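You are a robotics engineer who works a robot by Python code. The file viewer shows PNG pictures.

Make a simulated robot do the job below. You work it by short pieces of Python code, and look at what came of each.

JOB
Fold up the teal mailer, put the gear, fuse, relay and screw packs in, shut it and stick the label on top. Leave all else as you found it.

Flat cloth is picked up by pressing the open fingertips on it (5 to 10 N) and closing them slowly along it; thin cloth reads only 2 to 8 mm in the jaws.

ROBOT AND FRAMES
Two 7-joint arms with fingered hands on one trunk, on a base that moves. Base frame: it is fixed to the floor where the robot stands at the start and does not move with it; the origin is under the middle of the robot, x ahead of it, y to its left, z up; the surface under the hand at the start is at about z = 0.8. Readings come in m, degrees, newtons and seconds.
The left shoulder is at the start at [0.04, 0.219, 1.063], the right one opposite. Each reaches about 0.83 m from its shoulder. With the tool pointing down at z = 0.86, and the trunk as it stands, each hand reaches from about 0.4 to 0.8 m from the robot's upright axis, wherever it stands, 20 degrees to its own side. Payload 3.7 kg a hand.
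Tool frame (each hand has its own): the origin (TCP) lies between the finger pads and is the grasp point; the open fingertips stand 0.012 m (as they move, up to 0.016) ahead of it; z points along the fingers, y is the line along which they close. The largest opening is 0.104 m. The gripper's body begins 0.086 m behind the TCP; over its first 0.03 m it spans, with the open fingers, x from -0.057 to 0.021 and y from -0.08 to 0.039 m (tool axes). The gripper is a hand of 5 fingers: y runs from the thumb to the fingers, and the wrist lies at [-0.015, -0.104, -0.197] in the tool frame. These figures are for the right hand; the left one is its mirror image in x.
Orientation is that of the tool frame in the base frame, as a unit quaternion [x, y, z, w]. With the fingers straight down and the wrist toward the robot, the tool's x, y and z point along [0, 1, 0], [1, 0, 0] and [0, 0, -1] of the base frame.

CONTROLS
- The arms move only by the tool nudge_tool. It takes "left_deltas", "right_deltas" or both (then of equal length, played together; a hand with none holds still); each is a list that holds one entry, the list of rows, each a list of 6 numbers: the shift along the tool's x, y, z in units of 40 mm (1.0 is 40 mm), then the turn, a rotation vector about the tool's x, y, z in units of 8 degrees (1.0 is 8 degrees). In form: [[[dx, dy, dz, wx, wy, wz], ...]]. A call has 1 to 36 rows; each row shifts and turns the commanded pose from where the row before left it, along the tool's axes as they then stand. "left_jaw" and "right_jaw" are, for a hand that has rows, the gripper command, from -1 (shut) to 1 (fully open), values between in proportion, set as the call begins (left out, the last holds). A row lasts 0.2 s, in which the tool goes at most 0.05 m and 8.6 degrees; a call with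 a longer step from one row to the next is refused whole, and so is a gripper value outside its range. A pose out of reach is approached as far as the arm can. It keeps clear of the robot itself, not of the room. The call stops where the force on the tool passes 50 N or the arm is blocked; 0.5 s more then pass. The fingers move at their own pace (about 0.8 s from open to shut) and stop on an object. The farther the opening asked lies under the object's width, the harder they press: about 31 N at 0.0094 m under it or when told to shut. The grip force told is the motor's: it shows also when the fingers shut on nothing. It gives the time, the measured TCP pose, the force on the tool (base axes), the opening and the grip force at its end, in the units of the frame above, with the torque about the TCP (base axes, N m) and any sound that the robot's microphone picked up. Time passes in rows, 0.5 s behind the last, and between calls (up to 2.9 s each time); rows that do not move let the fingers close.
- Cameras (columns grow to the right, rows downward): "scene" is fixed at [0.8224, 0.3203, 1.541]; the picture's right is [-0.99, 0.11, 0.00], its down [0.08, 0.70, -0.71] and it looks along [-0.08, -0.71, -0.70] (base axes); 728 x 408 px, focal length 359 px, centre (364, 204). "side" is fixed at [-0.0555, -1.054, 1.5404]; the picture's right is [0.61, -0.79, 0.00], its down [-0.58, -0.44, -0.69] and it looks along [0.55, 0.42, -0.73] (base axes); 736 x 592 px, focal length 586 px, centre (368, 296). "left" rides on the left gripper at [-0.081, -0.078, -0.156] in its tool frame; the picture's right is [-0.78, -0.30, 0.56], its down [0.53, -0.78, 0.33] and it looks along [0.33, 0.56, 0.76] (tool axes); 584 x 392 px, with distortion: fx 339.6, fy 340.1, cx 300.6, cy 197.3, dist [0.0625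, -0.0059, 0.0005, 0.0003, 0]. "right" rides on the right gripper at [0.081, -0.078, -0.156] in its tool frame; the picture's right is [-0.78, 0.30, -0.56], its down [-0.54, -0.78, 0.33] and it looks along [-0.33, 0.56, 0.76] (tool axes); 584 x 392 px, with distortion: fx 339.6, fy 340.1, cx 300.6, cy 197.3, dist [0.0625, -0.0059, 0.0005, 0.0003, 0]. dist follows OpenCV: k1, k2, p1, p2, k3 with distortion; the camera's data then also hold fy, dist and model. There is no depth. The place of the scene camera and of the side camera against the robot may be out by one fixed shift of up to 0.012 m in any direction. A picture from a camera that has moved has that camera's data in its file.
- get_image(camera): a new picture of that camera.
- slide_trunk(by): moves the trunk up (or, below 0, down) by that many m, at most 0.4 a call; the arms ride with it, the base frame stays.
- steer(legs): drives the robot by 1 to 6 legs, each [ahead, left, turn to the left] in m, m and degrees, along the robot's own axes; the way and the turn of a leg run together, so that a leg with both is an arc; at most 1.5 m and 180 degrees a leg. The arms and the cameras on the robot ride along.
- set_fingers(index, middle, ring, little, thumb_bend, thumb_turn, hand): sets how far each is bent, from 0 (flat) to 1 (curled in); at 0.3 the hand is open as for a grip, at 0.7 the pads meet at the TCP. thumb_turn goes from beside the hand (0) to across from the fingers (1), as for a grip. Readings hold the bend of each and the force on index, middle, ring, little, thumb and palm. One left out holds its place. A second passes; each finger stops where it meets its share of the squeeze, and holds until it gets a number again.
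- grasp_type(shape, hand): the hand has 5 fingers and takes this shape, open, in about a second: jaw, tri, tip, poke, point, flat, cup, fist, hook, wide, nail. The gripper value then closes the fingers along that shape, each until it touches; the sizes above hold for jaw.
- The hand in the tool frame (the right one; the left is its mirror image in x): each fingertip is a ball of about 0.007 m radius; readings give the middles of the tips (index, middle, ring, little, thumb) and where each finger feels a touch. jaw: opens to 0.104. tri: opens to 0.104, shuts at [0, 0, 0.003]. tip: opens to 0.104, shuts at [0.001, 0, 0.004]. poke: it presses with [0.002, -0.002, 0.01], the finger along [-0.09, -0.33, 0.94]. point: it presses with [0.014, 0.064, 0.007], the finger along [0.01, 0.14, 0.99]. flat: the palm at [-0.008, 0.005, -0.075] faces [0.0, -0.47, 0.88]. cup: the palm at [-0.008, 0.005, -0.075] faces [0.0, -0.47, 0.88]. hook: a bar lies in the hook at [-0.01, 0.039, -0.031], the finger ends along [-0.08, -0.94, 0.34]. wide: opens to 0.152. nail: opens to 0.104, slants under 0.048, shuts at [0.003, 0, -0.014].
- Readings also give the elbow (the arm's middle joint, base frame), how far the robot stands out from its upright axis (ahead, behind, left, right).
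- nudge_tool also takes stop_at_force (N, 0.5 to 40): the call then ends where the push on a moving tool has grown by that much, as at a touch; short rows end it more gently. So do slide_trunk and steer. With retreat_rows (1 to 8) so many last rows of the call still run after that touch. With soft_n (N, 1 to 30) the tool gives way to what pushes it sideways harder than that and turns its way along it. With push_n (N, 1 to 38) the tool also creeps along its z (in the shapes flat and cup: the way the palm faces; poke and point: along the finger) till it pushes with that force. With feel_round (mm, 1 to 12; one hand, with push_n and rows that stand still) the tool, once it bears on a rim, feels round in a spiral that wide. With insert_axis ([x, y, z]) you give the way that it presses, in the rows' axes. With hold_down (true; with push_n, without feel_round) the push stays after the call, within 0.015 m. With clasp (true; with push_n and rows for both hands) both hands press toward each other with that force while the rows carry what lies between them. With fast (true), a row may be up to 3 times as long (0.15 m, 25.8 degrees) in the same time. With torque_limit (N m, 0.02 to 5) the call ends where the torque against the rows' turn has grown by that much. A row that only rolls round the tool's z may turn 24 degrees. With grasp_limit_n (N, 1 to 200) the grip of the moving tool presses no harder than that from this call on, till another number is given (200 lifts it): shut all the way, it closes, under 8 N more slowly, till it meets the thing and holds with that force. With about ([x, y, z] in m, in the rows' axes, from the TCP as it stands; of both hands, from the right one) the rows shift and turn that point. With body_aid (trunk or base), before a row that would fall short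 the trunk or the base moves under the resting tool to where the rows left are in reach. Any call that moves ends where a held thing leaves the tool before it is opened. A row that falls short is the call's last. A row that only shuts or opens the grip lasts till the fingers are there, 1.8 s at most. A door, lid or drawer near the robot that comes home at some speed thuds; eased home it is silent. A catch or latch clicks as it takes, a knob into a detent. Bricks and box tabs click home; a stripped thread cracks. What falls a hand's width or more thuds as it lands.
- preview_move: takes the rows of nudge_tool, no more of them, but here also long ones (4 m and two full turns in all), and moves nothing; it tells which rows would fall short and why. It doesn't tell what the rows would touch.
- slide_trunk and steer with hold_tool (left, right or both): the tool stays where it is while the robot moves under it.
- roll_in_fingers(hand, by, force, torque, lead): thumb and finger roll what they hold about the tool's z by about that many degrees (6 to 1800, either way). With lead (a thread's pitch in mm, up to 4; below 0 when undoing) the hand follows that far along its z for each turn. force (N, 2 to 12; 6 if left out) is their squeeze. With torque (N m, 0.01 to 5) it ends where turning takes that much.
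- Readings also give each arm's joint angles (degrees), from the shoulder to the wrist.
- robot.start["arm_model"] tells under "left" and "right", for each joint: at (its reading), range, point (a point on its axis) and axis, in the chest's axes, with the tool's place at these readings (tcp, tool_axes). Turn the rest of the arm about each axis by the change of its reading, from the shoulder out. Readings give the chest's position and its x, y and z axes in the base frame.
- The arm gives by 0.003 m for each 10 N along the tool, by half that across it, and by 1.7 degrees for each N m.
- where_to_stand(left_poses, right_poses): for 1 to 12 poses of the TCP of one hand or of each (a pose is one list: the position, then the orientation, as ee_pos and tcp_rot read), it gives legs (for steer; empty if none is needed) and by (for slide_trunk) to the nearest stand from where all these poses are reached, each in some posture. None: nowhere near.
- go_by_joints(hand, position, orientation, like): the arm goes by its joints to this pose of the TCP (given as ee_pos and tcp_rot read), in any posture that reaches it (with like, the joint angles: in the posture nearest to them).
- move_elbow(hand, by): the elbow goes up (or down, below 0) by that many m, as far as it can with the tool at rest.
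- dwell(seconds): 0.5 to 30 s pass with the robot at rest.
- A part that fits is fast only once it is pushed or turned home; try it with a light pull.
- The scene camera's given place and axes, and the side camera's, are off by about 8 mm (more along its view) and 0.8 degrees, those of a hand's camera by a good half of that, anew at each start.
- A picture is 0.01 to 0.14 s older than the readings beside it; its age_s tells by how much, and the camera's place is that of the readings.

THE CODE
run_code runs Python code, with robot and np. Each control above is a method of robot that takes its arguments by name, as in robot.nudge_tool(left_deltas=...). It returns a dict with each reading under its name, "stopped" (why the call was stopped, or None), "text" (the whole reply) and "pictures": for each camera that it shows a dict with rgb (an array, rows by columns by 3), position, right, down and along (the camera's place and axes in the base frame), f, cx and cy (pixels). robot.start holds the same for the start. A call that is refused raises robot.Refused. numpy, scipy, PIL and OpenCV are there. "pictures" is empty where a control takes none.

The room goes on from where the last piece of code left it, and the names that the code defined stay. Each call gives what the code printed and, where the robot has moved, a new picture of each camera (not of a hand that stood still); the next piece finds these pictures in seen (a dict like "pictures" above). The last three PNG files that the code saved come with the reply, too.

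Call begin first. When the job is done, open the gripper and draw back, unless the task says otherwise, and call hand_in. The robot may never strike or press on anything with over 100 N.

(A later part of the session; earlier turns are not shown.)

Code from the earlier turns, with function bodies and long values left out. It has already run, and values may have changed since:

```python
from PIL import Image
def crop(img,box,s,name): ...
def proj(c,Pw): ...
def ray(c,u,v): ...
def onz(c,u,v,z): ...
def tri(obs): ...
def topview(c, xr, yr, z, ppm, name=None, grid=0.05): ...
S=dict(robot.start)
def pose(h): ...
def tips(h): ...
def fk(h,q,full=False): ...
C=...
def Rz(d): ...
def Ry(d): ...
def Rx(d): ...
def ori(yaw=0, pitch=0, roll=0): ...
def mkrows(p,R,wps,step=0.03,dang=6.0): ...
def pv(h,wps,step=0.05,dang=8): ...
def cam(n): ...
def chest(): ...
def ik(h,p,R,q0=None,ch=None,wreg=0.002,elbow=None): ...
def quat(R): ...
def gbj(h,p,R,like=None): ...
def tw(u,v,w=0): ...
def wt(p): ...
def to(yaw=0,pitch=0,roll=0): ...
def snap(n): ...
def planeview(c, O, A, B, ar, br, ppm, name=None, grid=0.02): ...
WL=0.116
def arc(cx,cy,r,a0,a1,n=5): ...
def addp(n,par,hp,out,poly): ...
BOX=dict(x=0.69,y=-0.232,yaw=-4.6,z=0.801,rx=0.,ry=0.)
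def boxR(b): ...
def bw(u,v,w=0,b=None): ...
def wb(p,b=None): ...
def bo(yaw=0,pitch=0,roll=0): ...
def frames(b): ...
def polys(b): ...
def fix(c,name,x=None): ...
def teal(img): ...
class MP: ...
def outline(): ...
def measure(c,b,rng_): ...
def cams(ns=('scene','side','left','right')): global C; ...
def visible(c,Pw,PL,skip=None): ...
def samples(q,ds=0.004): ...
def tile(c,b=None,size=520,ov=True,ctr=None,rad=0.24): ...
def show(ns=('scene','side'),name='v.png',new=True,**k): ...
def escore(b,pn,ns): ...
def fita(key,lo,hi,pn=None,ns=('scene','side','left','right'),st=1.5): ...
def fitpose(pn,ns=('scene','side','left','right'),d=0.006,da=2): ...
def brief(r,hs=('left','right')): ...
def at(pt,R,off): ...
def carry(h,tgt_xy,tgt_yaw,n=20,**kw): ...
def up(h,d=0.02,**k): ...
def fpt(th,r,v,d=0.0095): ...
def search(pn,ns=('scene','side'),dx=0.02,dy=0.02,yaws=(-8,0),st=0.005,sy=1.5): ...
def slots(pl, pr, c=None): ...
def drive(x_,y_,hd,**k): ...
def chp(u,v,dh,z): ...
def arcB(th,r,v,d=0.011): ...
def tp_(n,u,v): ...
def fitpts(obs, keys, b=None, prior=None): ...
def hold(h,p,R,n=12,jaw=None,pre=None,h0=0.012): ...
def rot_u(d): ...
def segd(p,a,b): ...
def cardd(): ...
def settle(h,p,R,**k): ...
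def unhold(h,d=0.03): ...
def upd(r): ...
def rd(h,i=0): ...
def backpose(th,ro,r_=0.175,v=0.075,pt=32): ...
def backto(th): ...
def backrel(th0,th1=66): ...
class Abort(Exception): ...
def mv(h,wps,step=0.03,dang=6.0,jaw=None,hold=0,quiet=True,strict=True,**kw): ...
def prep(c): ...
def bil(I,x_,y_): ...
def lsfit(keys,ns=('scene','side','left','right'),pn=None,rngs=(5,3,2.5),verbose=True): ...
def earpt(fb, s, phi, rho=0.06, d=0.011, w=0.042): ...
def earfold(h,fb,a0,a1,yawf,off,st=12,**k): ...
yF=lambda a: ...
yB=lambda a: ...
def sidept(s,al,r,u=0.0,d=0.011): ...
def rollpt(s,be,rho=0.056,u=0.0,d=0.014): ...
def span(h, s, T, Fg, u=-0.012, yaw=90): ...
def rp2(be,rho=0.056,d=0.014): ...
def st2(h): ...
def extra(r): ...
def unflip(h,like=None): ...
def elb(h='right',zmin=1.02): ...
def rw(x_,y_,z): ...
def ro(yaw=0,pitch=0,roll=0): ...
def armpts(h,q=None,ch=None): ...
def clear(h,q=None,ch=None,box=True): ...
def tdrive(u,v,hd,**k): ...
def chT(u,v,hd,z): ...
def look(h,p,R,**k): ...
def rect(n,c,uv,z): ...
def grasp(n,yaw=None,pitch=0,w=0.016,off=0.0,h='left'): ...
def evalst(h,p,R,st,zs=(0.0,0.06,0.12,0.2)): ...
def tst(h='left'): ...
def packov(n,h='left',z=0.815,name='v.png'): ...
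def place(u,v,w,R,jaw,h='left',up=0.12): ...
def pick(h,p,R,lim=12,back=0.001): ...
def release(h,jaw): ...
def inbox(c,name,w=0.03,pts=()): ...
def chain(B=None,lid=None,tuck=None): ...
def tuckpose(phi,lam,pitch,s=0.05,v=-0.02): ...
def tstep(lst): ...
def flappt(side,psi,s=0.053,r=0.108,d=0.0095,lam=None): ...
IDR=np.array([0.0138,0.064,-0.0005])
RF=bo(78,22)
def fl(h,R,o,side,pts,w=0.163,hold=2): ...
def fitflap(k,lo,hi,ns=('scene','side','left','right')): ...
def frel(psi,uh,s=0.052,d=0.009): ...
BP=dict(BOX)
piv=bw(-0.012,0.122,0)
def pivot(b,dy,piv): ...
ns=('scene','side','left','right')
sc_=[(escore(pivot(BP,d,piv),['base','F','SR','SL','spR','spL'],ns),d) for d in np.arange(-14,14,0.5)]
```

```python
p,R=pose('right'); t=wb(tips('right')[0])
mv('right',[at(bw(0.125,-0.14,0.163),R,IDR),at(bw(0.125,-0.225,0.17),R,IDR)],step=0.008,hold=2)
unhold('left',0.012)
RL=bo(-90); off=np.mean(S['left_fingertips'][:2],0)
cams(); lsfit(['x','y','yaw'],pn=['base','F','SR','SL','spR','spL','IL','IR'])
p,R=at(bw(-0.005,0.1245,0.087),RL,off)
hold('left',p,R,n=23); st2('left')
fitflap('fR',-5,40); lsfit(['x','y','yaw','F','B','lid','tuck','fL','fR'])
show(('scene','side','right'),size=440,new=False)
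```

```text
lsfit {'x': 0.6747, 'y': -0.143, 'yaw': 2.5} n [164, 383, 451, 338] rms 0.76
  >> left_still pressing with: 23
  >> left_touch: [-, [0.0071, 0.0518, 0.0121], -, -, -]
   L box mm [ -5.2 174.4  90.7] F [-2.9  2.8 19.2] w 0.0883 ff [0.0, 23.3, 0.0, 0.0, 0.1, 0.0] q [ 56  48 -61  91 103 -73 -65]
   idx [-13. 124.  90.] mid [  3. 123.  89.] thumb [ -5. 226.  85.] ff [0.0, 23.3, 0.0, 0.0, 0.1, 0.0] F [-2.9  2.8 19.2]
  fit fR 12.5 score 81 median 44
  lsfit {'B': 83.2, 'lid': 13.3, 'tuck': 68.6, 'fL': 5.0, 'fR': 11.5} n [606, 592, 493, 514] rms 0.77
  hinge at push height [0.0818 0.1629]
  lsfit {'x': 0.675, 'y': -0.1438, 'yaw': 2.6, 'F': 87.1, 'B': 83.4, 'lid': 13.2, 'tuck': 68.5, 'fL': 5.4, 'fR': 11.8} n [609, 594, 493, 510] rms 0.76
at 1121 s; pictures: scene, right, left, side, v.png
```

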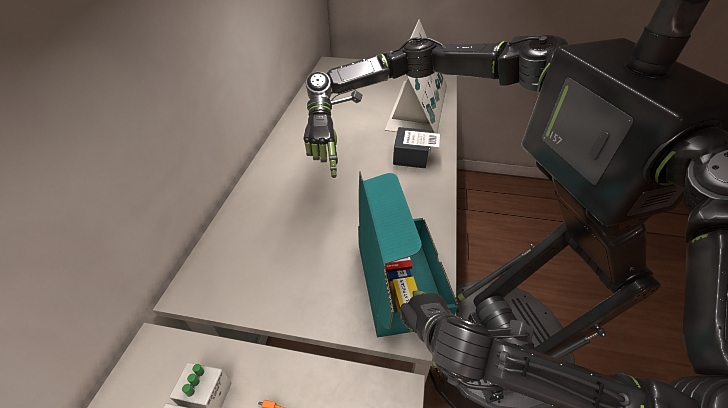

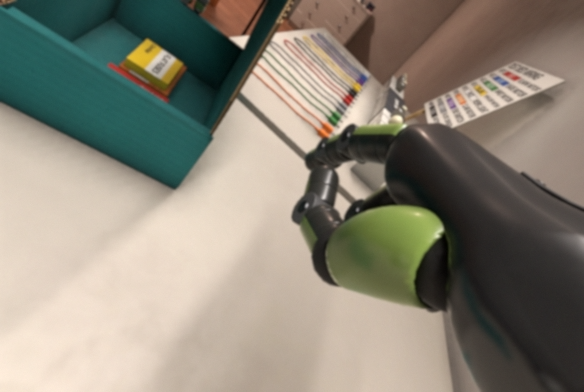

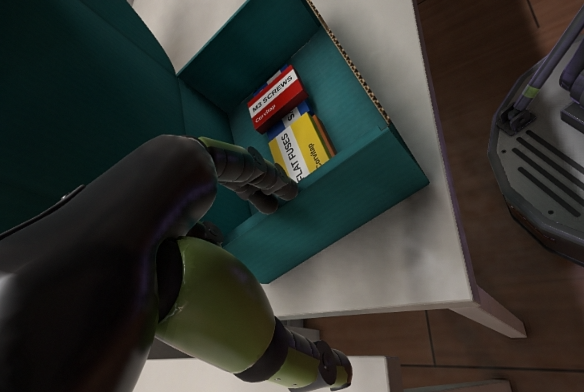

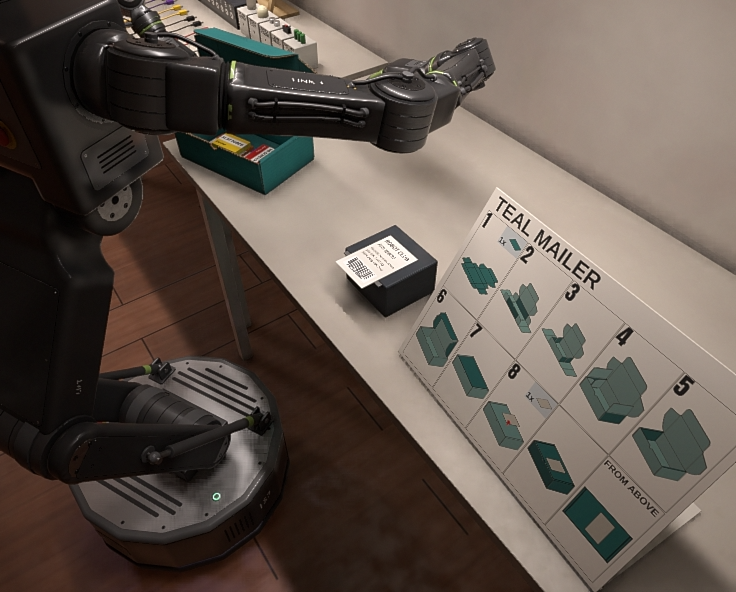

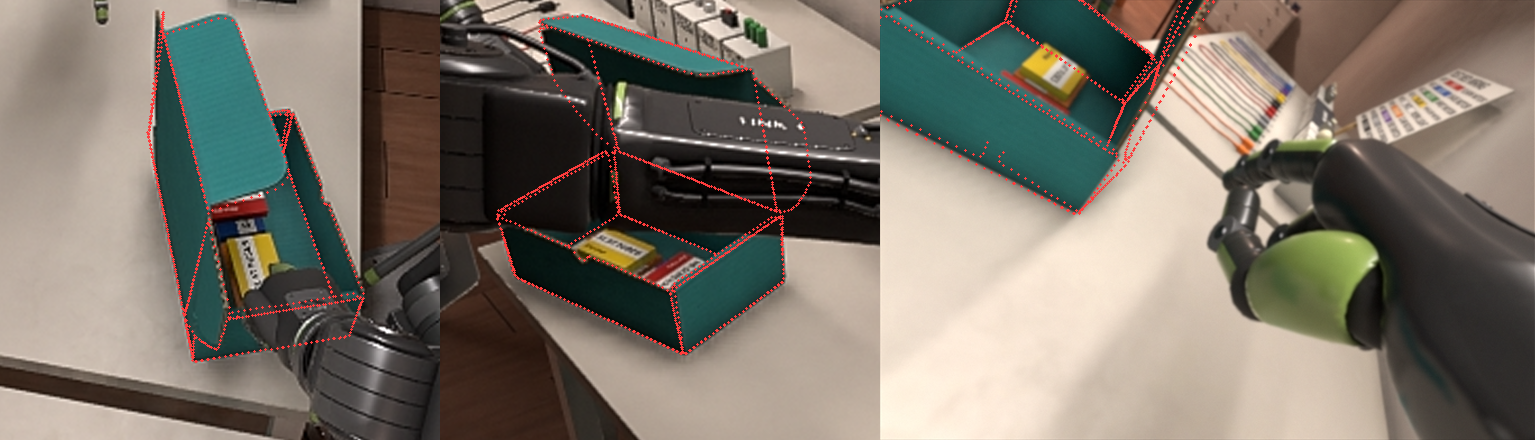

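```python
def wedge(side,psi,uh,yaw,a=0.016,w=0.165,gap=0.0):
    E=np.array([uh-0.069*np.sin(np.radians(psi)),WL+0.069*np.cos(np.radians(psi))]); y=np.radians(yaw)
    hd=np.array([np.cos(y),-np.sin(y)]); out=np.array([np.sin(y),np.cos(y)]); t=E+(0.009+gap)*out+a*hd
    return bw(t[0],side*t[1],w)
R45=bo(45,38)
mv('right',[at(wedge(-1,12,0.078,45,gap=0.03),R45,IDR)],step=0.015,dang=5); print(np.round(S['right_joint angles']),clear('right',box=False))
mv('right',[at(wedge(-1,12,0.078,45,gap=0.008),R45,IDR)],step=0.008,hold=2); rd('right',0)
for psi,uh in((20,0.072),(32,0.070),(45,0.070)):
    mv('right',[at(wedge(-1,psi,uh,45),R45,IDR)],step=0.005,hold=2); rd('right',0)
fitflap('fR',10,70); lsfit(['x','y','yaw','B','lid','fR'])
show(('scene','side','right'),size=440,new=False)
```

```text
[ 18.  73. -41. 109. 153.  -7. -89.] (0.102, 'printer', 'fore')
    r tip [  87.1 -183.3  163.6] F [0.5  0.03 0.25] ff [0.1, 0.1, 0.0, 0.0, 0.0, 0.0] 
    r tip [  64.3 -178.2  163.9] F [ 0.58 -3.08 -0.88] ff [2.9, 0.1, 0.0, 0.0, 0.0, 0.1]  [[0.0184, 0.0606, -0.0137], -, -, -, -]
    r tip [  51.2 -169.3  165.7] F [ 0.55 -3.41 -1.06] ff [3.1, 0.0, 0.0, 0.0, 0.0, 0.0]  [[0.0205, 0.0614, -0.015], -, -, -, -]
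    r tip [  37.3 -159.8  163.8] F [ 0.41 -1.73 -0.96] ff [2.1, 0.0, 0.0, 0.1, 0.0, 0.0]  [[0.0206, 0.0616, -0.0158], -, -, -, -]
  fit fR 63.33 score 74 median 39
  lsfit {'B': 84.6, 'lid': 11.1, 'tuck': 69.2, 'fL': 3.5, 'fR': 63.0} n [720, 351, 517, 411] rms 0.78
  hinge at push height [0.081  0.1632]
  lsfit {'x': 0.6754, 'y': -0.143, 'yaw': 2.4, 'B': 84.7, 'lid': 11.1, 'fR': 62.2} n [715, 351, 511, 428] rms 0.77
at 1130 s; pictures: scene, right, side, v.png
```

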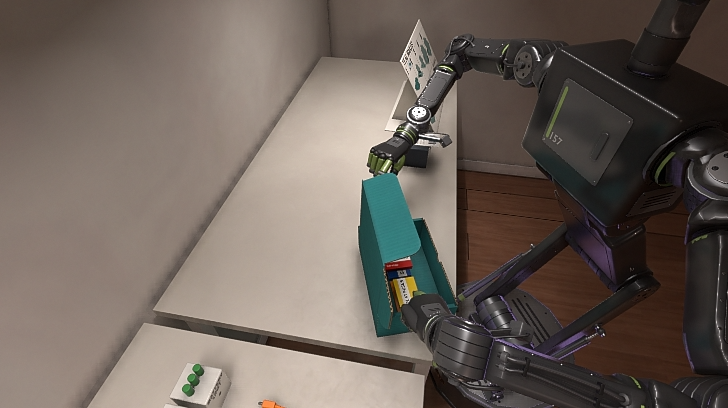

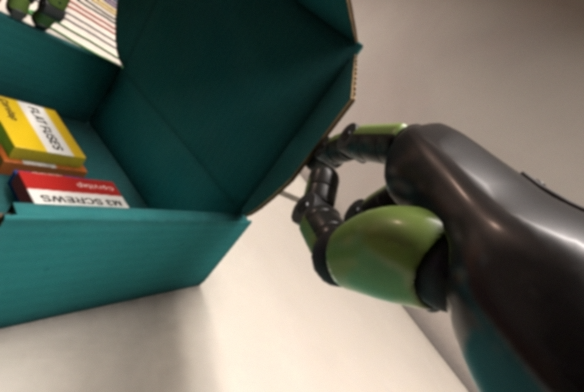

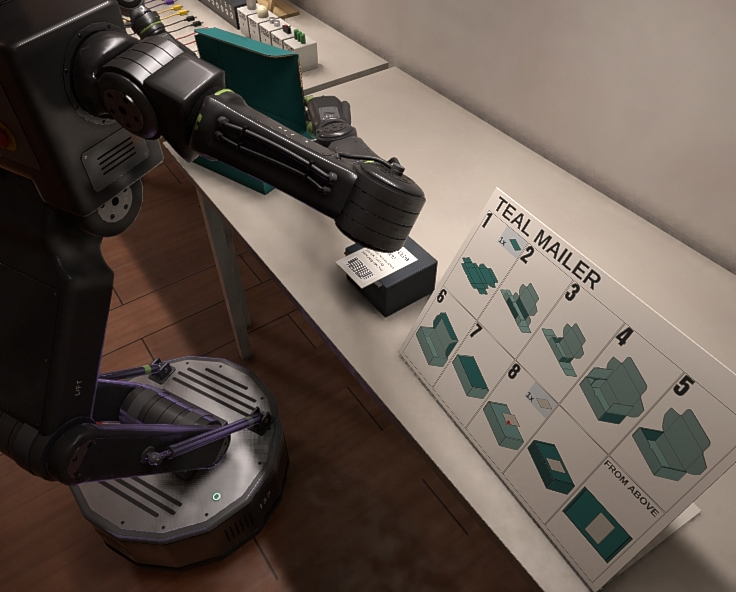

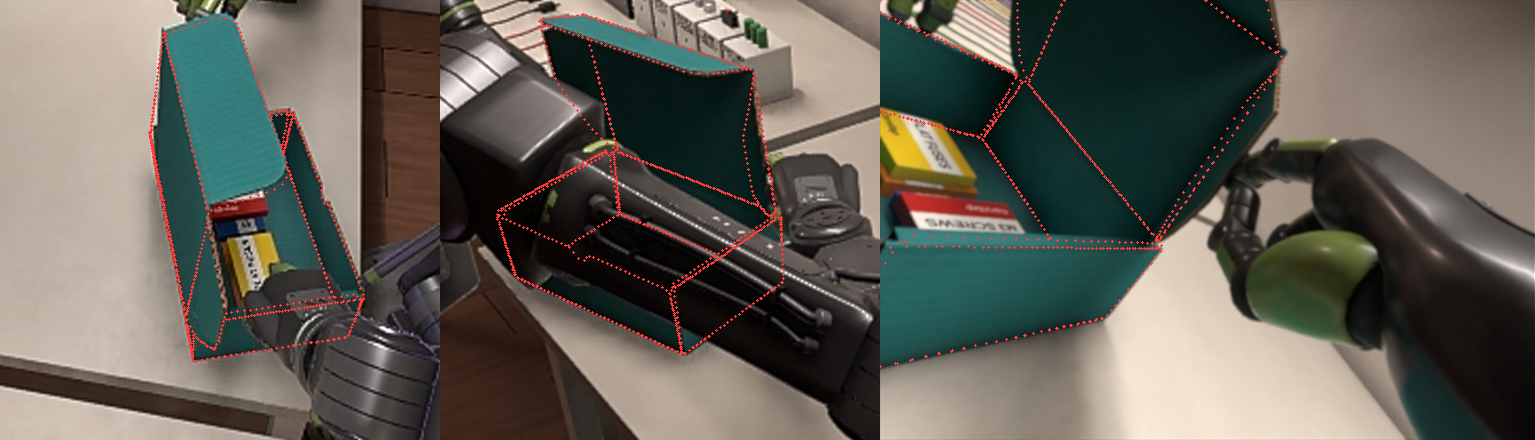

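```python
print(np.round(S['right_joint angles']),clear('right',box=False))
def ftip(side,psi,uh,s=0.056,w=0.168):
    u,v=frel(psi,uh,s); return bw(u,side*v,w)
for psi,uh,yw,pt in((66,0.080,52,32),(80,0.081,60,27),(93,0.083,66,24),(106,0.086,70,22)):
    mv('right',[at(ftip(-1,psi,uh),bo(yw,pt),IDR)],step=0.005,dang=3,hold=2); rd('right',0); print('     ',np.round(S['right_joint angles']),clear('right',box=False))
fitflap('fR',80,130); lsfit(['x','y','yaw','B','lid','fR'])
show(('scene','side','right'),size=440,new=False)
```

```text
[  4.  76. -36. 125. 143.   6. -82.] (0.108, 'printer', 'fore')
    r tip [  31.8 -149.4  164.1] F [ 1.03 -2.44 -0.56] ff [2.4, 0.0, 0.0, 0.1, 0.0, 0.0]  [[0.0187, 0.0667, 0.0056], -, -, -, -]
      [ 54.  81. -84. 124. 162.   2. -93.] (0.122, 'card', 'elbow')
    r tip [  27.1 -136.3  168.9] F [ 1.07 -2.53 -1.23] ff [2.2, 0.1, 0.0, 0.0, 0.0, 0.0]  [[0.0188, 0.0686, 0.0053], -, -, -, -]
      [ 100.   75. -129.  120.  163.   -5.  -89.] (0.129, 'card', 'elbow')
    r tip [  27.1 -120.9  167.4] F [ 0.08 -1.69  0.55] ff [1.6, 0.0, 0.0, 0.0, 0.1, 0.0]  [[0.0193, 0.0682, 0.005], -, -, -, -]
      [ 102.   70. -129.  116.  157.  -12.  -82.] (0.132, 'card', 'elbow')
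    r tip [  28.3 -113.1  167. ] F [ 0.05 -2.22  0.14] ff [1.5, 0.0, 0.0, 0.1, 0.0, 0.1]  [[0.0144, 0.068, 0.0063], -, -, -, -]
      [ 104.   67. -129.  114.  151.  -16.  -75.] (0.135, 'card', 'elbow')
  fit fR 84.17 score 57 median 49
  lsfit {'B': 84.8, 'lid': 10.6, 'tuck': 68.0, 'fL': 5.3, 'fR': 83.8} n [732, 637, 516, 705] rms 0.85
  hinge at push height [0.0813 0.1633]
  lsfit {'x': 0.6759, 'y': -0.1446, 'yaw': 2.2, 'B': 85.3, 'lid': 10.0, 'fR': 85.7} n [737, 626, 510, 673] rms 0.75
at 1136 s; pictures: scene, right, side, v.png
```

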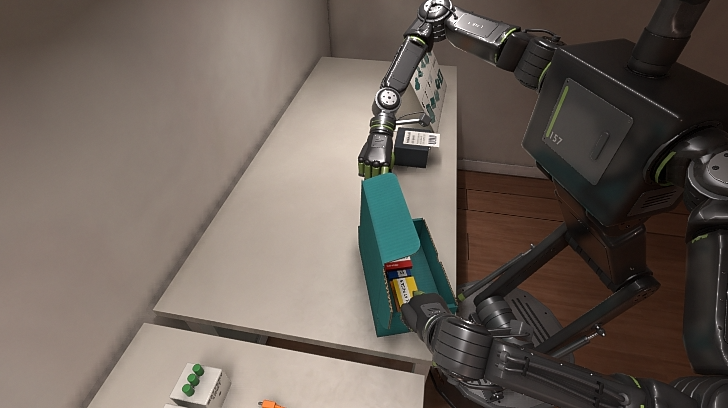

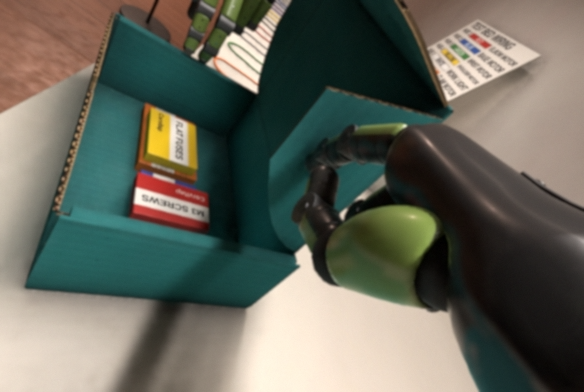

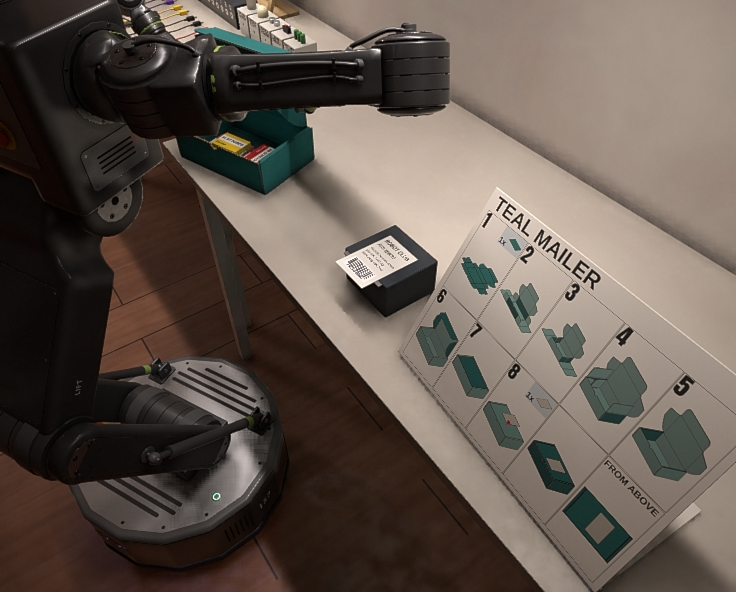

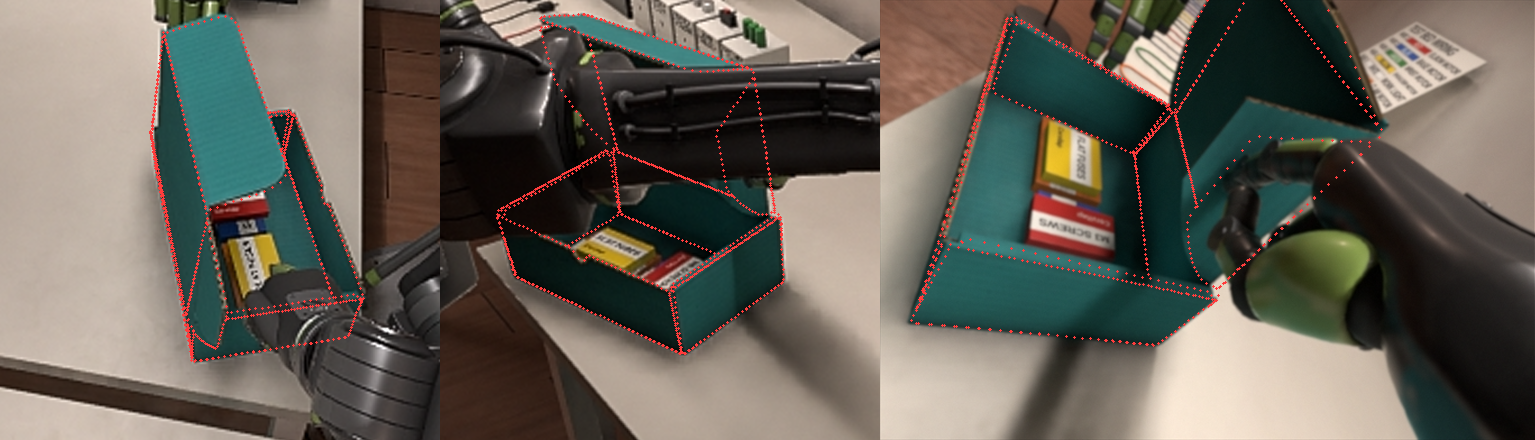

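```python
b=fitpts([(C['right'],329,88,'fR',(0.292,-0.185)),(C['right'],270,160,'fR',(0.23,-0.185)),(C['right'],450,113,'lid',(0.3215,-0.116))],['fR','lid'])
BOX['fR']=b['fR']
for psi,uh,yw,pt in((118,0.086,72,20),(130,0.089,74,18)):
    mv('right',[at(ftip(-1,psi,uh),bo(yw,pt),IDR)],step=0.005,dang=3,hold=2); rd('right',0); print('     ',np.round(S['right_joint angles']),clear('right',box=False))
fitflap('fR',110,145)
show(('scene','side','right'),size=440,new=False)
```

```text
res [-3.5  1.5  3.8 -0.3 -1.4  5.7] {'fR': 115.7439, 'lid': 10.1096}
    r tip [ 31.4 -97.4 167.7] F [-0.65 -2.29  0.27] ff [2.2, 0.0, 0.1, 0.0, 0.0, 0.0]  [[0.0111, 0.0686, 0.0057], -, -, -, -]
      [ 105.   64. -128.  112.  146.  -18.  -68.] (0.137, 'card', 'elbow')
    r tip [ 39.5 -86.8 166.6] F [-1.39 -1.94  0.81] ff [2.6, 0.1, 0.0, 0.0, 0.1, 0.0]  [[0.0115, 0.0687, 0.0051], -, -, -, -]
      [ 103.   60. -125.  109.  142.  -20.  -63.] (0.142, 'card', 'elbow')
  fit fR 121.7 score 67 median 58
  lsfit {'B': 85.0, 'lid': 6.1, 'tuck': 68.6, 'fL': 7.2, 'fR': 121.8} n [744, 624, 486, 705] rms 0.75
  hinge at push height [0.0872 0.1637]
at 1138 s; pictures: scene, right, side, v.png
```

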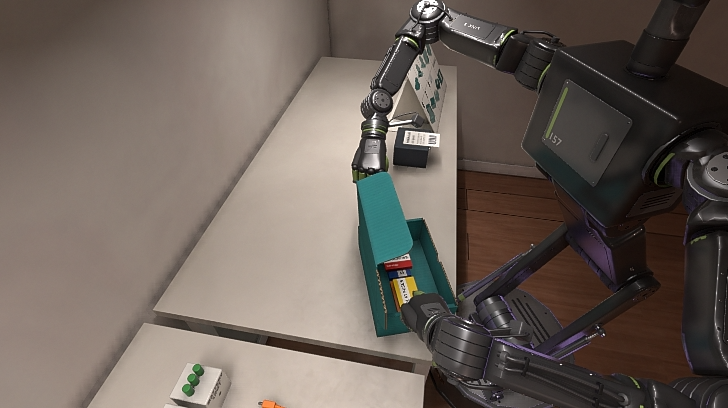

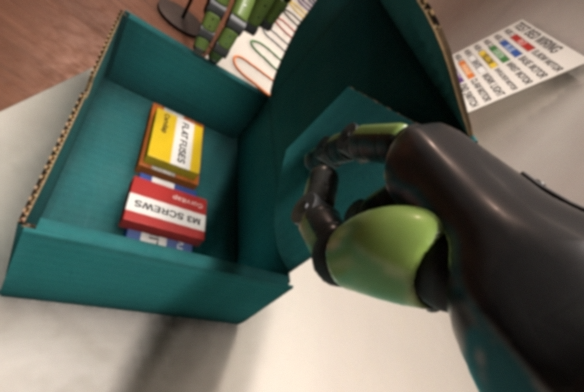

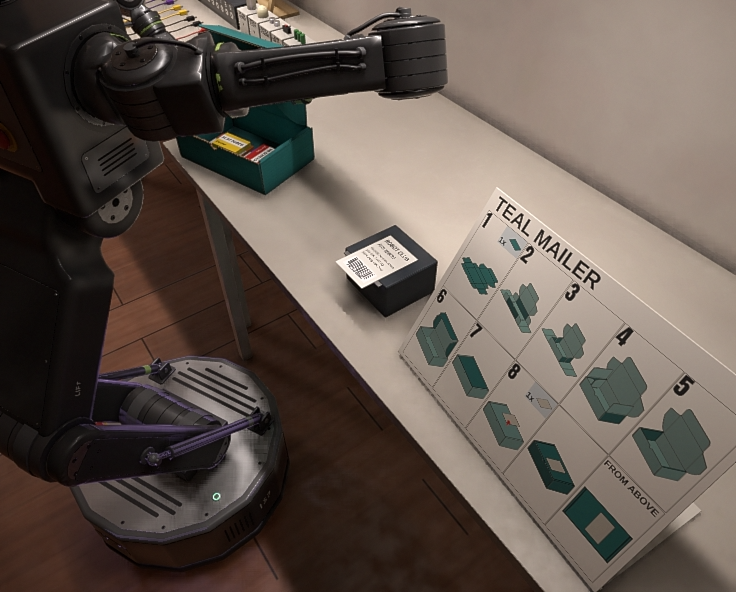

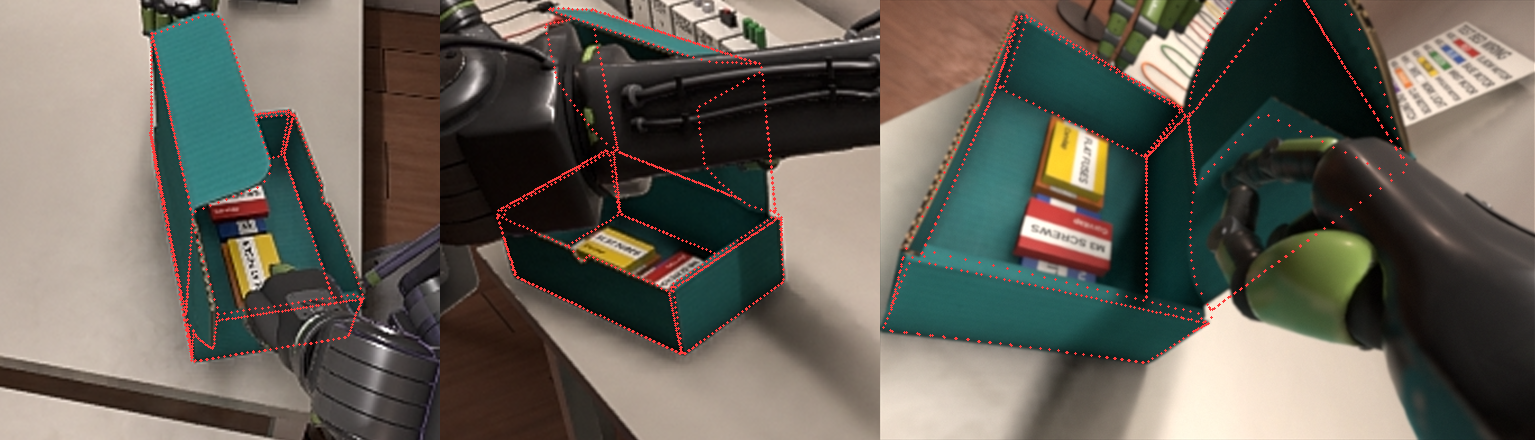

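```python
mv('right',[at(ftip(-1,134,0.089),bo(74,18),IDR)],step=0.004,hold=1); rd('right',0)
for psi in (115,102,96,90,84,78):
    mv('right',[at(ftip(-1,psi,0.083),bo(74,18),IDR)],step=0.006,hold=1); rd('right',0)
mv('right',[at(bw(0.02,-0.17,0.175),bo(74,18),IDR)],step=0.01)
mv('right',[at(bw(0.03,-0.20,0.22),bo(60,10),IDR)],step=0.02); print(np.round(S['right_joint angles']))
BOX['fR']=92
fitflap('fR',75,110)
show(('scene','side','right'),size=440,new=False)
```

```text
r tip [ 44.2 -86.6 168.8] F [-0.61 -2.78  0.4 ] ff [2.5, 0.0, 0.0, 0.0, 0.0, 0.0]  [[0.0099, 0.0686, 0.0045], -, -, -, -]
    r tip [ 28.5 -99.3 167.5] F [-0.33 -0.79  1.3 ] ff [0.8, 0.0, 0.1, 0.0, 0.0, 0.1]  [[0.0105, 0.0695, 0.0054], -, -, -, -]
    r tip [  25.8 -114.6  164.9] F [-0.1  0.1  0. ] ff [0.1, 0.0, 0.0, 0.1, 0.1, 0.1] 
    r tip [  26.5 -119.9  166.8] F [-0.17  0.81  0.7 ] ff [0.0, 0.0, 0.1, 0.0, 0.0, 0.0] 
    r tip [  25.9 -126.   166. ] F [ 0.48 -0.42  1.  ] ff [0.1, 0.0, 0.0, 0.1, 0.1, 0.0] 
    r tip [  29.3 -129.4  167.7] F [-0.1  0.1  0.3] ff [0.0, 0.0, 0.0, 0.0, 0.1, 0.1] 
    r tip [  29.8 -137.8  166.5] F [ 0.29 -0.21  0.8 ] ff [0.0, 0.1, 0.0, 0.1, 0.1, 0.0] 
[ 107.   83. -112.  119.  108.  -41.  -26.]
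  fit fR 105.8 score 61 median 45
  lsfit {'B': 84.4, 'lid': 8.3, 'tuck': 69.4, 'fL': 7.1, 'fR': 109.2} n [750, 512, 516, 483] rms 0.69
  hinge at push height [0.0856 0.1635]
at 1148 s; pictures: scene, right, side, v.png
```

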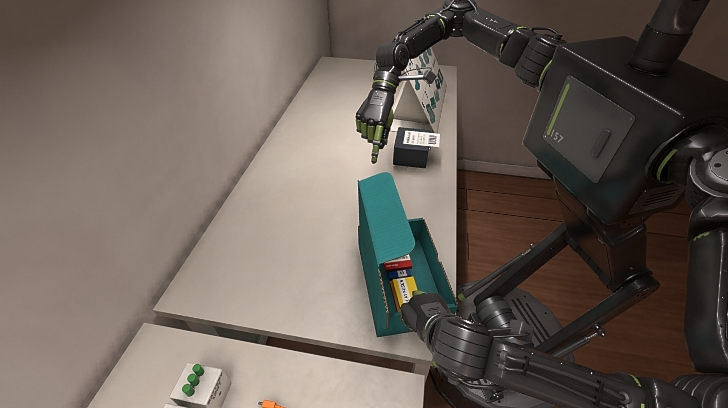

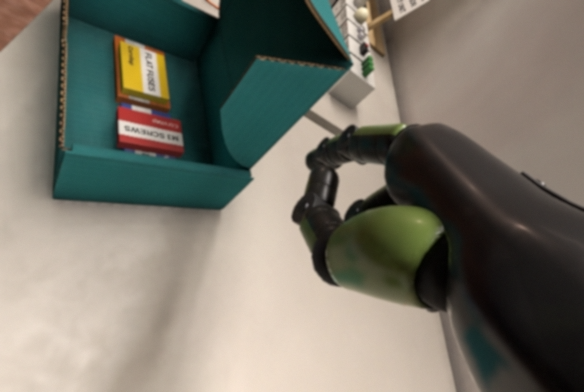

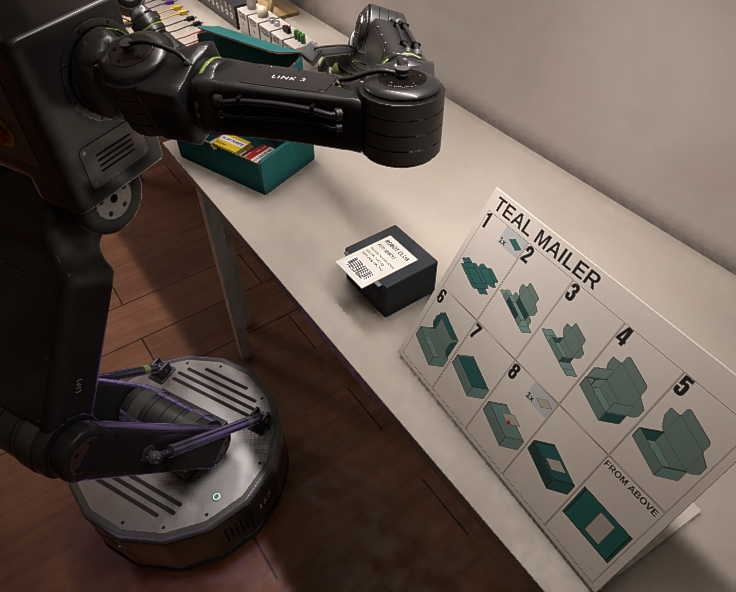

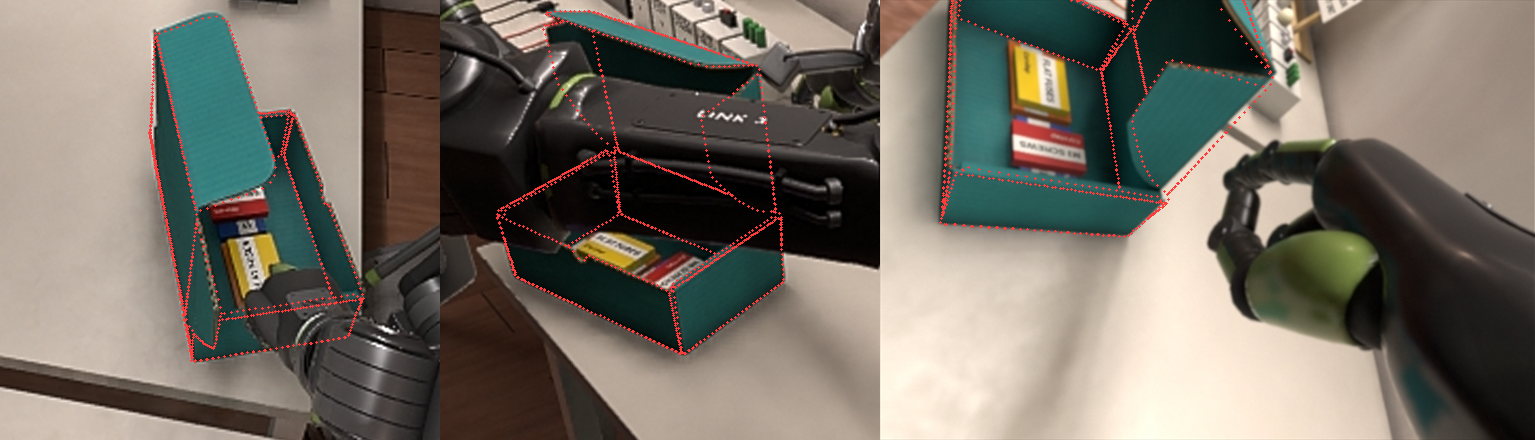

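```python
Rf=bo(0,40)
mv('right',[at(bw(0.02,-0.17,0.22),bo(25,5),IDR),at(bw(-0.01,-0.11,0.20),bo(0,15),IDR),at(bw(-0.01,-0.085,0.175),Rf,IDR)],step=0.02,dang=5); print(np.round(S['right_joint angles']),clear('right',box=False))
fitflap('fR',85,120)
show(('scene','side','right'),size=440,new=False)
```

```text
>> right hand out of reach, approached as far as the arm can: row 8 (row 8: joint 4 at its end (1 is at the shoulder); short by 0.012 m and 3.0 degrees)
  >> left_still pressing with: 23
  >> left_touch: [-, [0.007, 0.0535, 0.0121], -, -, -]
  >> right hand out of reach, approached as far as the arm can: row 8 (row 8: joint 4 at its end (1 is at the shoulder); short by 0.012 m and 3.0 degrees)
   R box mm [ -34.5 -207.4  212.4] F [-0.  -0.4 -0.1] w 0.0 ff [0.0, 0.1, 0.0, 0.0, 0.1, 0.0] q [ 110   73 -114  144   52  -60   66]
   err mm [  24.2 -108.6   78.9] deg 41.9
Traceback (most recent call last):
  File "code132", line 3, in <module>
    mv('right',[at(bw(0.02,-0.17,0.22),bo(25,5),IDR),at(bw(-0.01,-0.11,0.20),bo(0,15),IDR),at(bw(-0.01,-0.085,0.175),Rf,IDR)],step=0.02,dang=5); print(np.round(S['right_joint angles']),clear('right',box=False))
    ~~^^^^^^^^^^^^^^^^^^^^^^^^^^^^^^^^^^^^^^^^^^^^^^^^^^^^^^^^^^^^^^^^^^^^^^^^^^^^^^^^^^^^^^^^^^^^^^^^^^^^^^^^^^^^^^^^^^^^^^^^^^^^^^^^^^^^^^^^^
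  File "code44", line 16, in mv
    if bad and strict: raise Abort('move fell short')
                       ^^^^^^^^^^^^^^^^^^^^^^^^^^^^^^
Abort: move fell short
at 1150 s; pictures: scene, right, side
```

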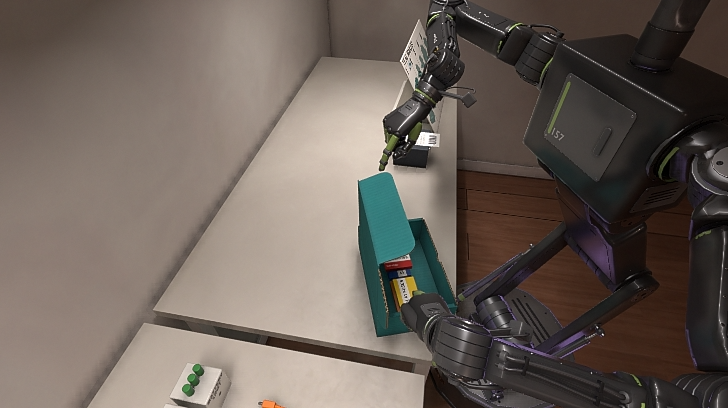

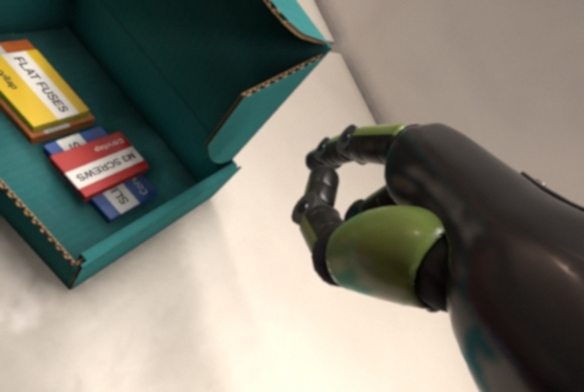

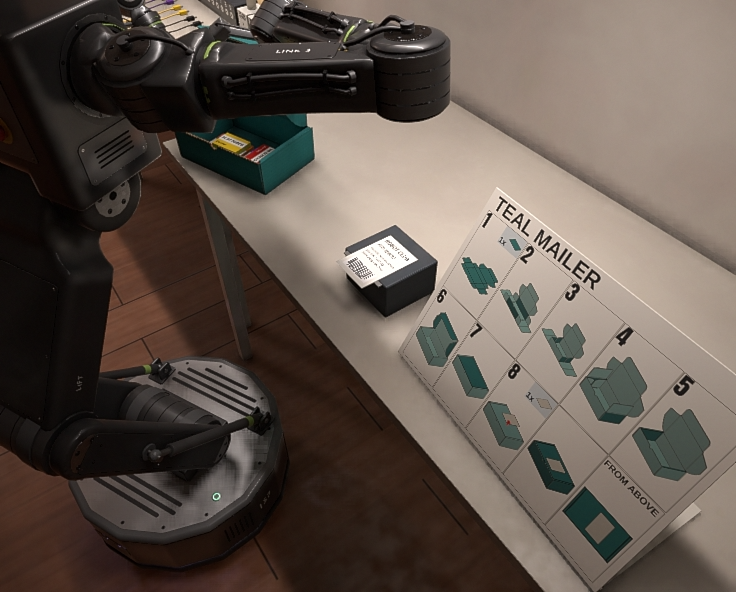

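```python
cams()
b=fitpts([(C['right'],243,95,'fR',(0.292,-0.185)),(C['right'],208,143,'fR',(0.23,-0.185)),(C['right'],324,53,'fR',(0.315,-0.116)),(C['right'],331,47,'lid',(0.3215,-0.116))],['fR','lid'])
fitflap('fR',85,120)
Image.fromarray(tile(C['right'],size=784)).save('a.png')
```

```text
res [ 0.1 -0.1  0.6 -0.3  3.2  7.1  1.8  6.8] {'fR': 98.2911, 'lid': 7.3454}
  fit fR 96.67 score 60 median 41
  lsfit {'B': 84.8, 'lid': 7.7, 'tuck': 68.0, 'fL': 6.9, 'fR': 96.8} n [748, 542, 521, 446] rms 0.81
  hinge at push height [0.0853 0.1636]
at 1150 s; pictures: a.png
```

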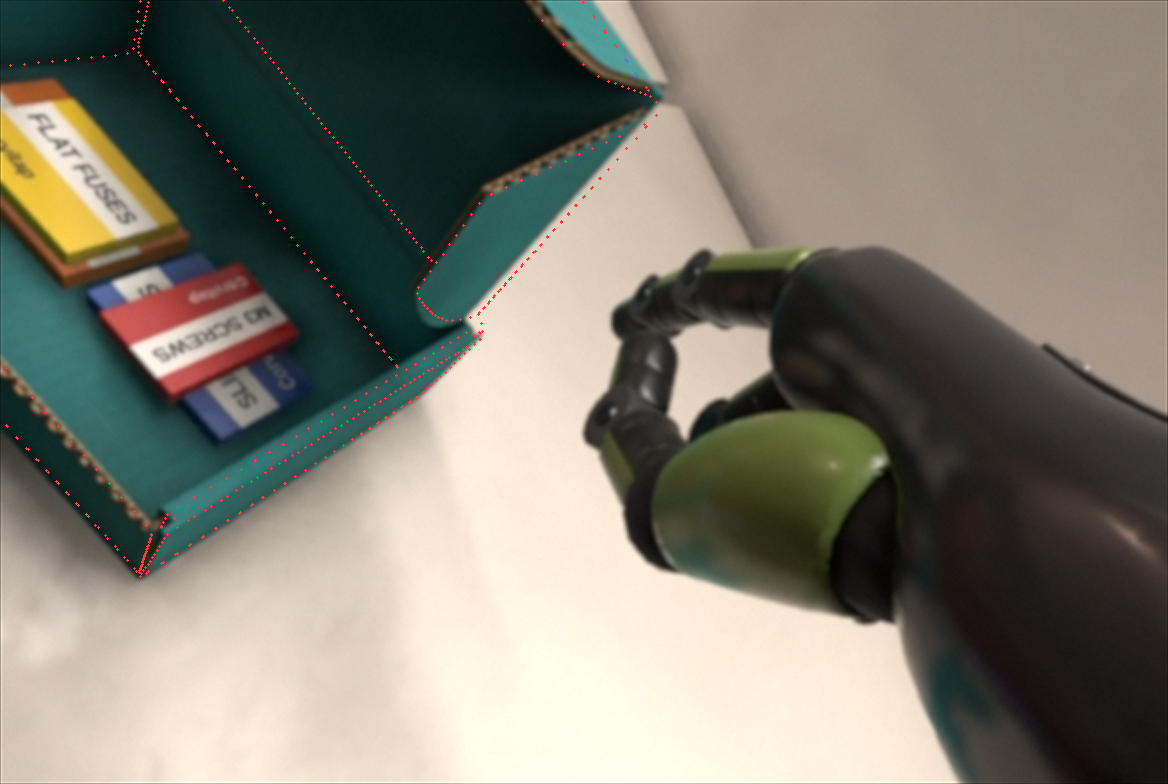

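```python
mv('right',[(bw(-0.03,-0.22,0.20),bo(55,0))],step=0.02,dang=5)
r=upd(robot.grasp_type(shape='tri',hand='right'))
RR=bo(90)
mv('right',[(bw(-0.03,-0.19,0.14),RR)],step=0.02,dang=5,jaw=0.7,grasp_limit_n=200)
offR=np.mean(S['right_fingertips'][:2],0); print(offR,np.round(S['right_joint angles']),clear('right',box=False))
p,R=at(bw(-0.025,-0.1225,0.087),RR,offR)
hold('right',p,R,n=23); st2('right'); print(S['right_fingertips'][:2])
unhold('left',0.05)
mv('left',[(bw(-0.02,0.25,0.19),bo(-60,10))],step=0.02,dang=5)
r=upd(robot.grasp_type(shape='point',hand='left')); print(S['left_fingertips'])
cams(); lsfit(['x','y','yaw','B','lid','tuck','fL','fR']); st2('right')
show(('scene','left','right'),size=440,new=False)
```

```text
[-0.      0.0515  0.0042] [  99.   64. -114.  116.  114.  -45.  -46.] (0.136, 'card', 'elbow')
  >> left_still pressing with: 23
  >> left_touch: [-, [0.0075, 0.0532, 0.012], -, -, -]
  >> right_still pressing with: 23
  >> right_touch: [-, [-0.007, 0.0503, 0.0123], -, -, -]
   R box mm [ -23.8 -171.7   90.3] F [-0.3 -2.9 18.9] w 0.0874 ff [0.0, 23.8, 0.1, 0.1, 0.0, 0.0] q [  89   60 -114  111  112  -36  -50]
   idx [ -32. -121.   88.] mid [ -16. -122.   89.] thumb [ -24. -224.   85.] ff [0.0, 23.8, 0.1, 0.1, 0.0, 0.0] F [-0.3 -2.9 18.9]
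[[0.0085, 0.0504, 0.004], [-0.008, 0.0501, 0.0041]]
[[-0.0145, 0.062, 0.0007], [0.0106, -0.0085, -0.0512], [0.0249, -0.0114, -0.0569], [0.0377, -0.0113, -0.0606], [-0.0189, 0.033, -0.0273]]
  lsfit {'x': 0.6748, 'y': -0.1452, 'yaw': 2.3, 'B': 83.1, 'lid': 9.9, 'tuck': 67.4, 'fL': 8.1, 'fR': 154.5} n [705, 569, 677, 421] rms 0.75
   idx [ -31. -118.   85.] mid [ -13. -117.   85.] thumb [ -22. -221.   81.] ff [12.3, 11.1, 0.1, 0.0, 0.0, 0.0] F [-0.9 -0.4 22.9]
at 1165 s; pictures: scene, right, left, side, v.png
```

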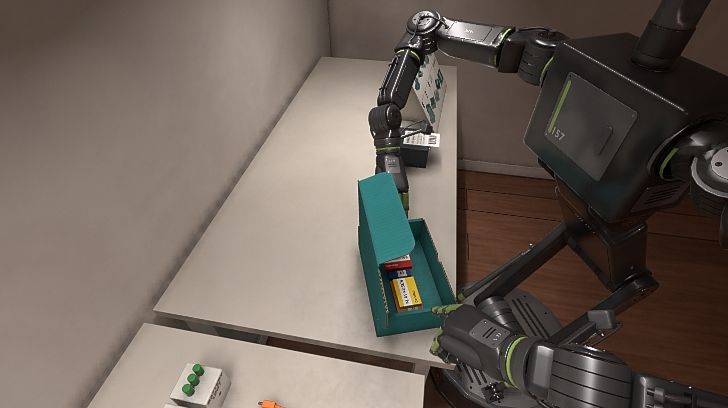

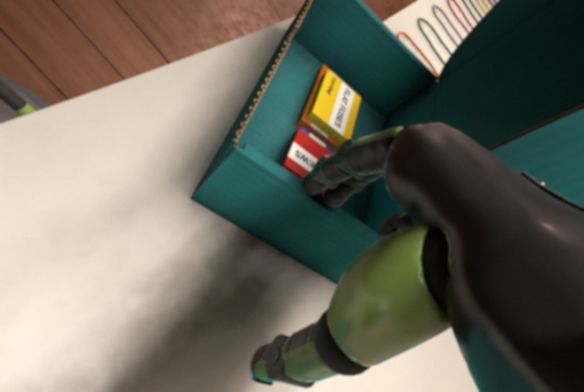

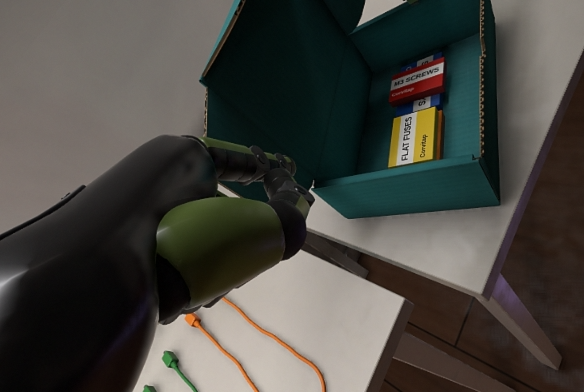

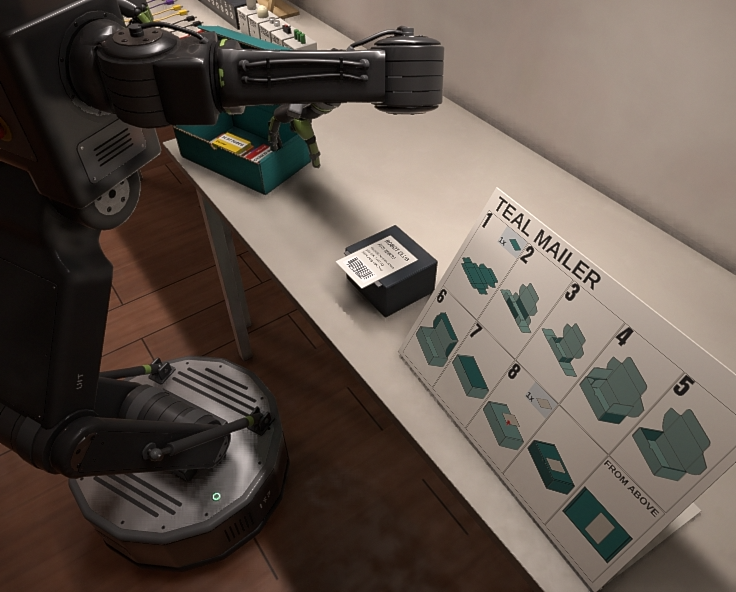

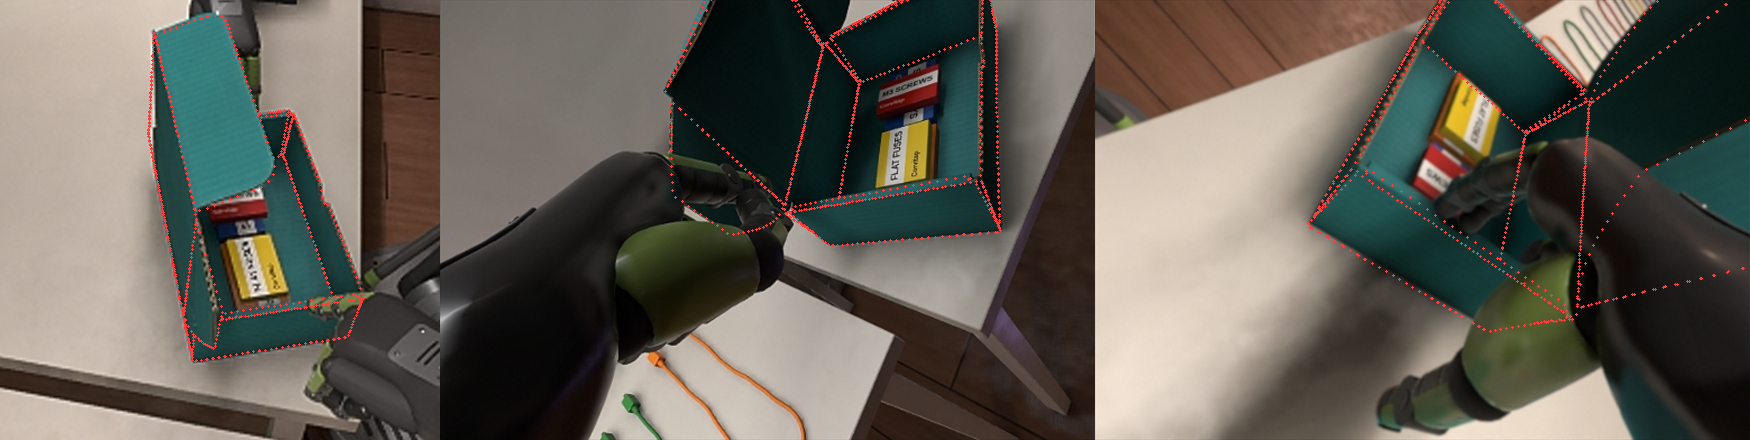

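```python
BOX['fR']=97.0
IDX=np.array([-0.0145,0.063,0.0003])
L45=bo(-45,22)
mv('left',[at(bw(0.04,0.26,0.17),L45,IDX),at(wedge(1,5,0.086,45,gap=0.03),L45,IDX)],step=0.015,dang=5); print(np.round(S['left_joint angles']))
mv('left',[at(wedge(1,5,0.086,45,gap=0.007),L45,IDX)],step=0.008,hold=2); rd('left',0)
for psi,uh in((12,0.079),(20,0.075),(32,0.074),(45,0.074)):
    mv('left',[at(wedge(1,psi,uh,45,gap=0.001),L45,IDX)],step=0.005,hold=2); rd('left',0)
cams(); fita('fL',10,80,st=2.5); lsfit(['x','y','yaw','B','lid','fL']); st2('right'); print(chain())
show(('scene','left'),size=520,new=False)
```

```text
[ 49.  58. -54.  88. 109. -41. -48.]
    l tip [101.7 186.7 160.5] F [-0.27  0.04  0.26] ff [0.1, 0.0, 0.0, 0.0, 0.0, 0.0] 
    l tip [ 81.  182.9 161.2] F [ 0.09 -0.28  0.03] ff [0.0, 0.0, 0.0, 0.0, 0.1, 0.0] 
    l tip [ 67.3 180.7 160.6] F [-0.33 -0.24 -0.17] ff [0.1, 0.0, 0.0, 0.0, 0.1, 0.0] 
    l tip [ 53.6 172.5 159.9] F [-0.26 -0.07 -0.37] ff [0.1, 0.0, 0.0, 0.0, 0.1, 0.0] 
    l tip [ 45.9 162.5 161.8] F [-0.3  -0.17  0.05] ff [0.0, 0.0, 0.1, 0.0, 0.0, 0.0] 
  fit fL 9.167 score 40 median 21
  lsfit {'x': 0.6739, 'y': -0.1568, 'yaw': 3.2, 'B': 82.9, 'lid': 11.1, 'fL': 8.4} n [676, 507, 303, 420] rms 0.90
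   idx [ -32. -110.   58.] mid [ -14. -110.   58.] thumb [ -25. -214.   59.] ff [0.1, 0.1, 0.0, 0.1, 0.1, 0.1] F [-0.  -0.1  0.1]
(array([0.0918, 0.0794]), array([0.0806, 0.2395]), array([-0.07  ,  0.9975]), array([-0.9478,  0.3189]))
at 1175 s; pictures: scene, right, left, side, v.png
```

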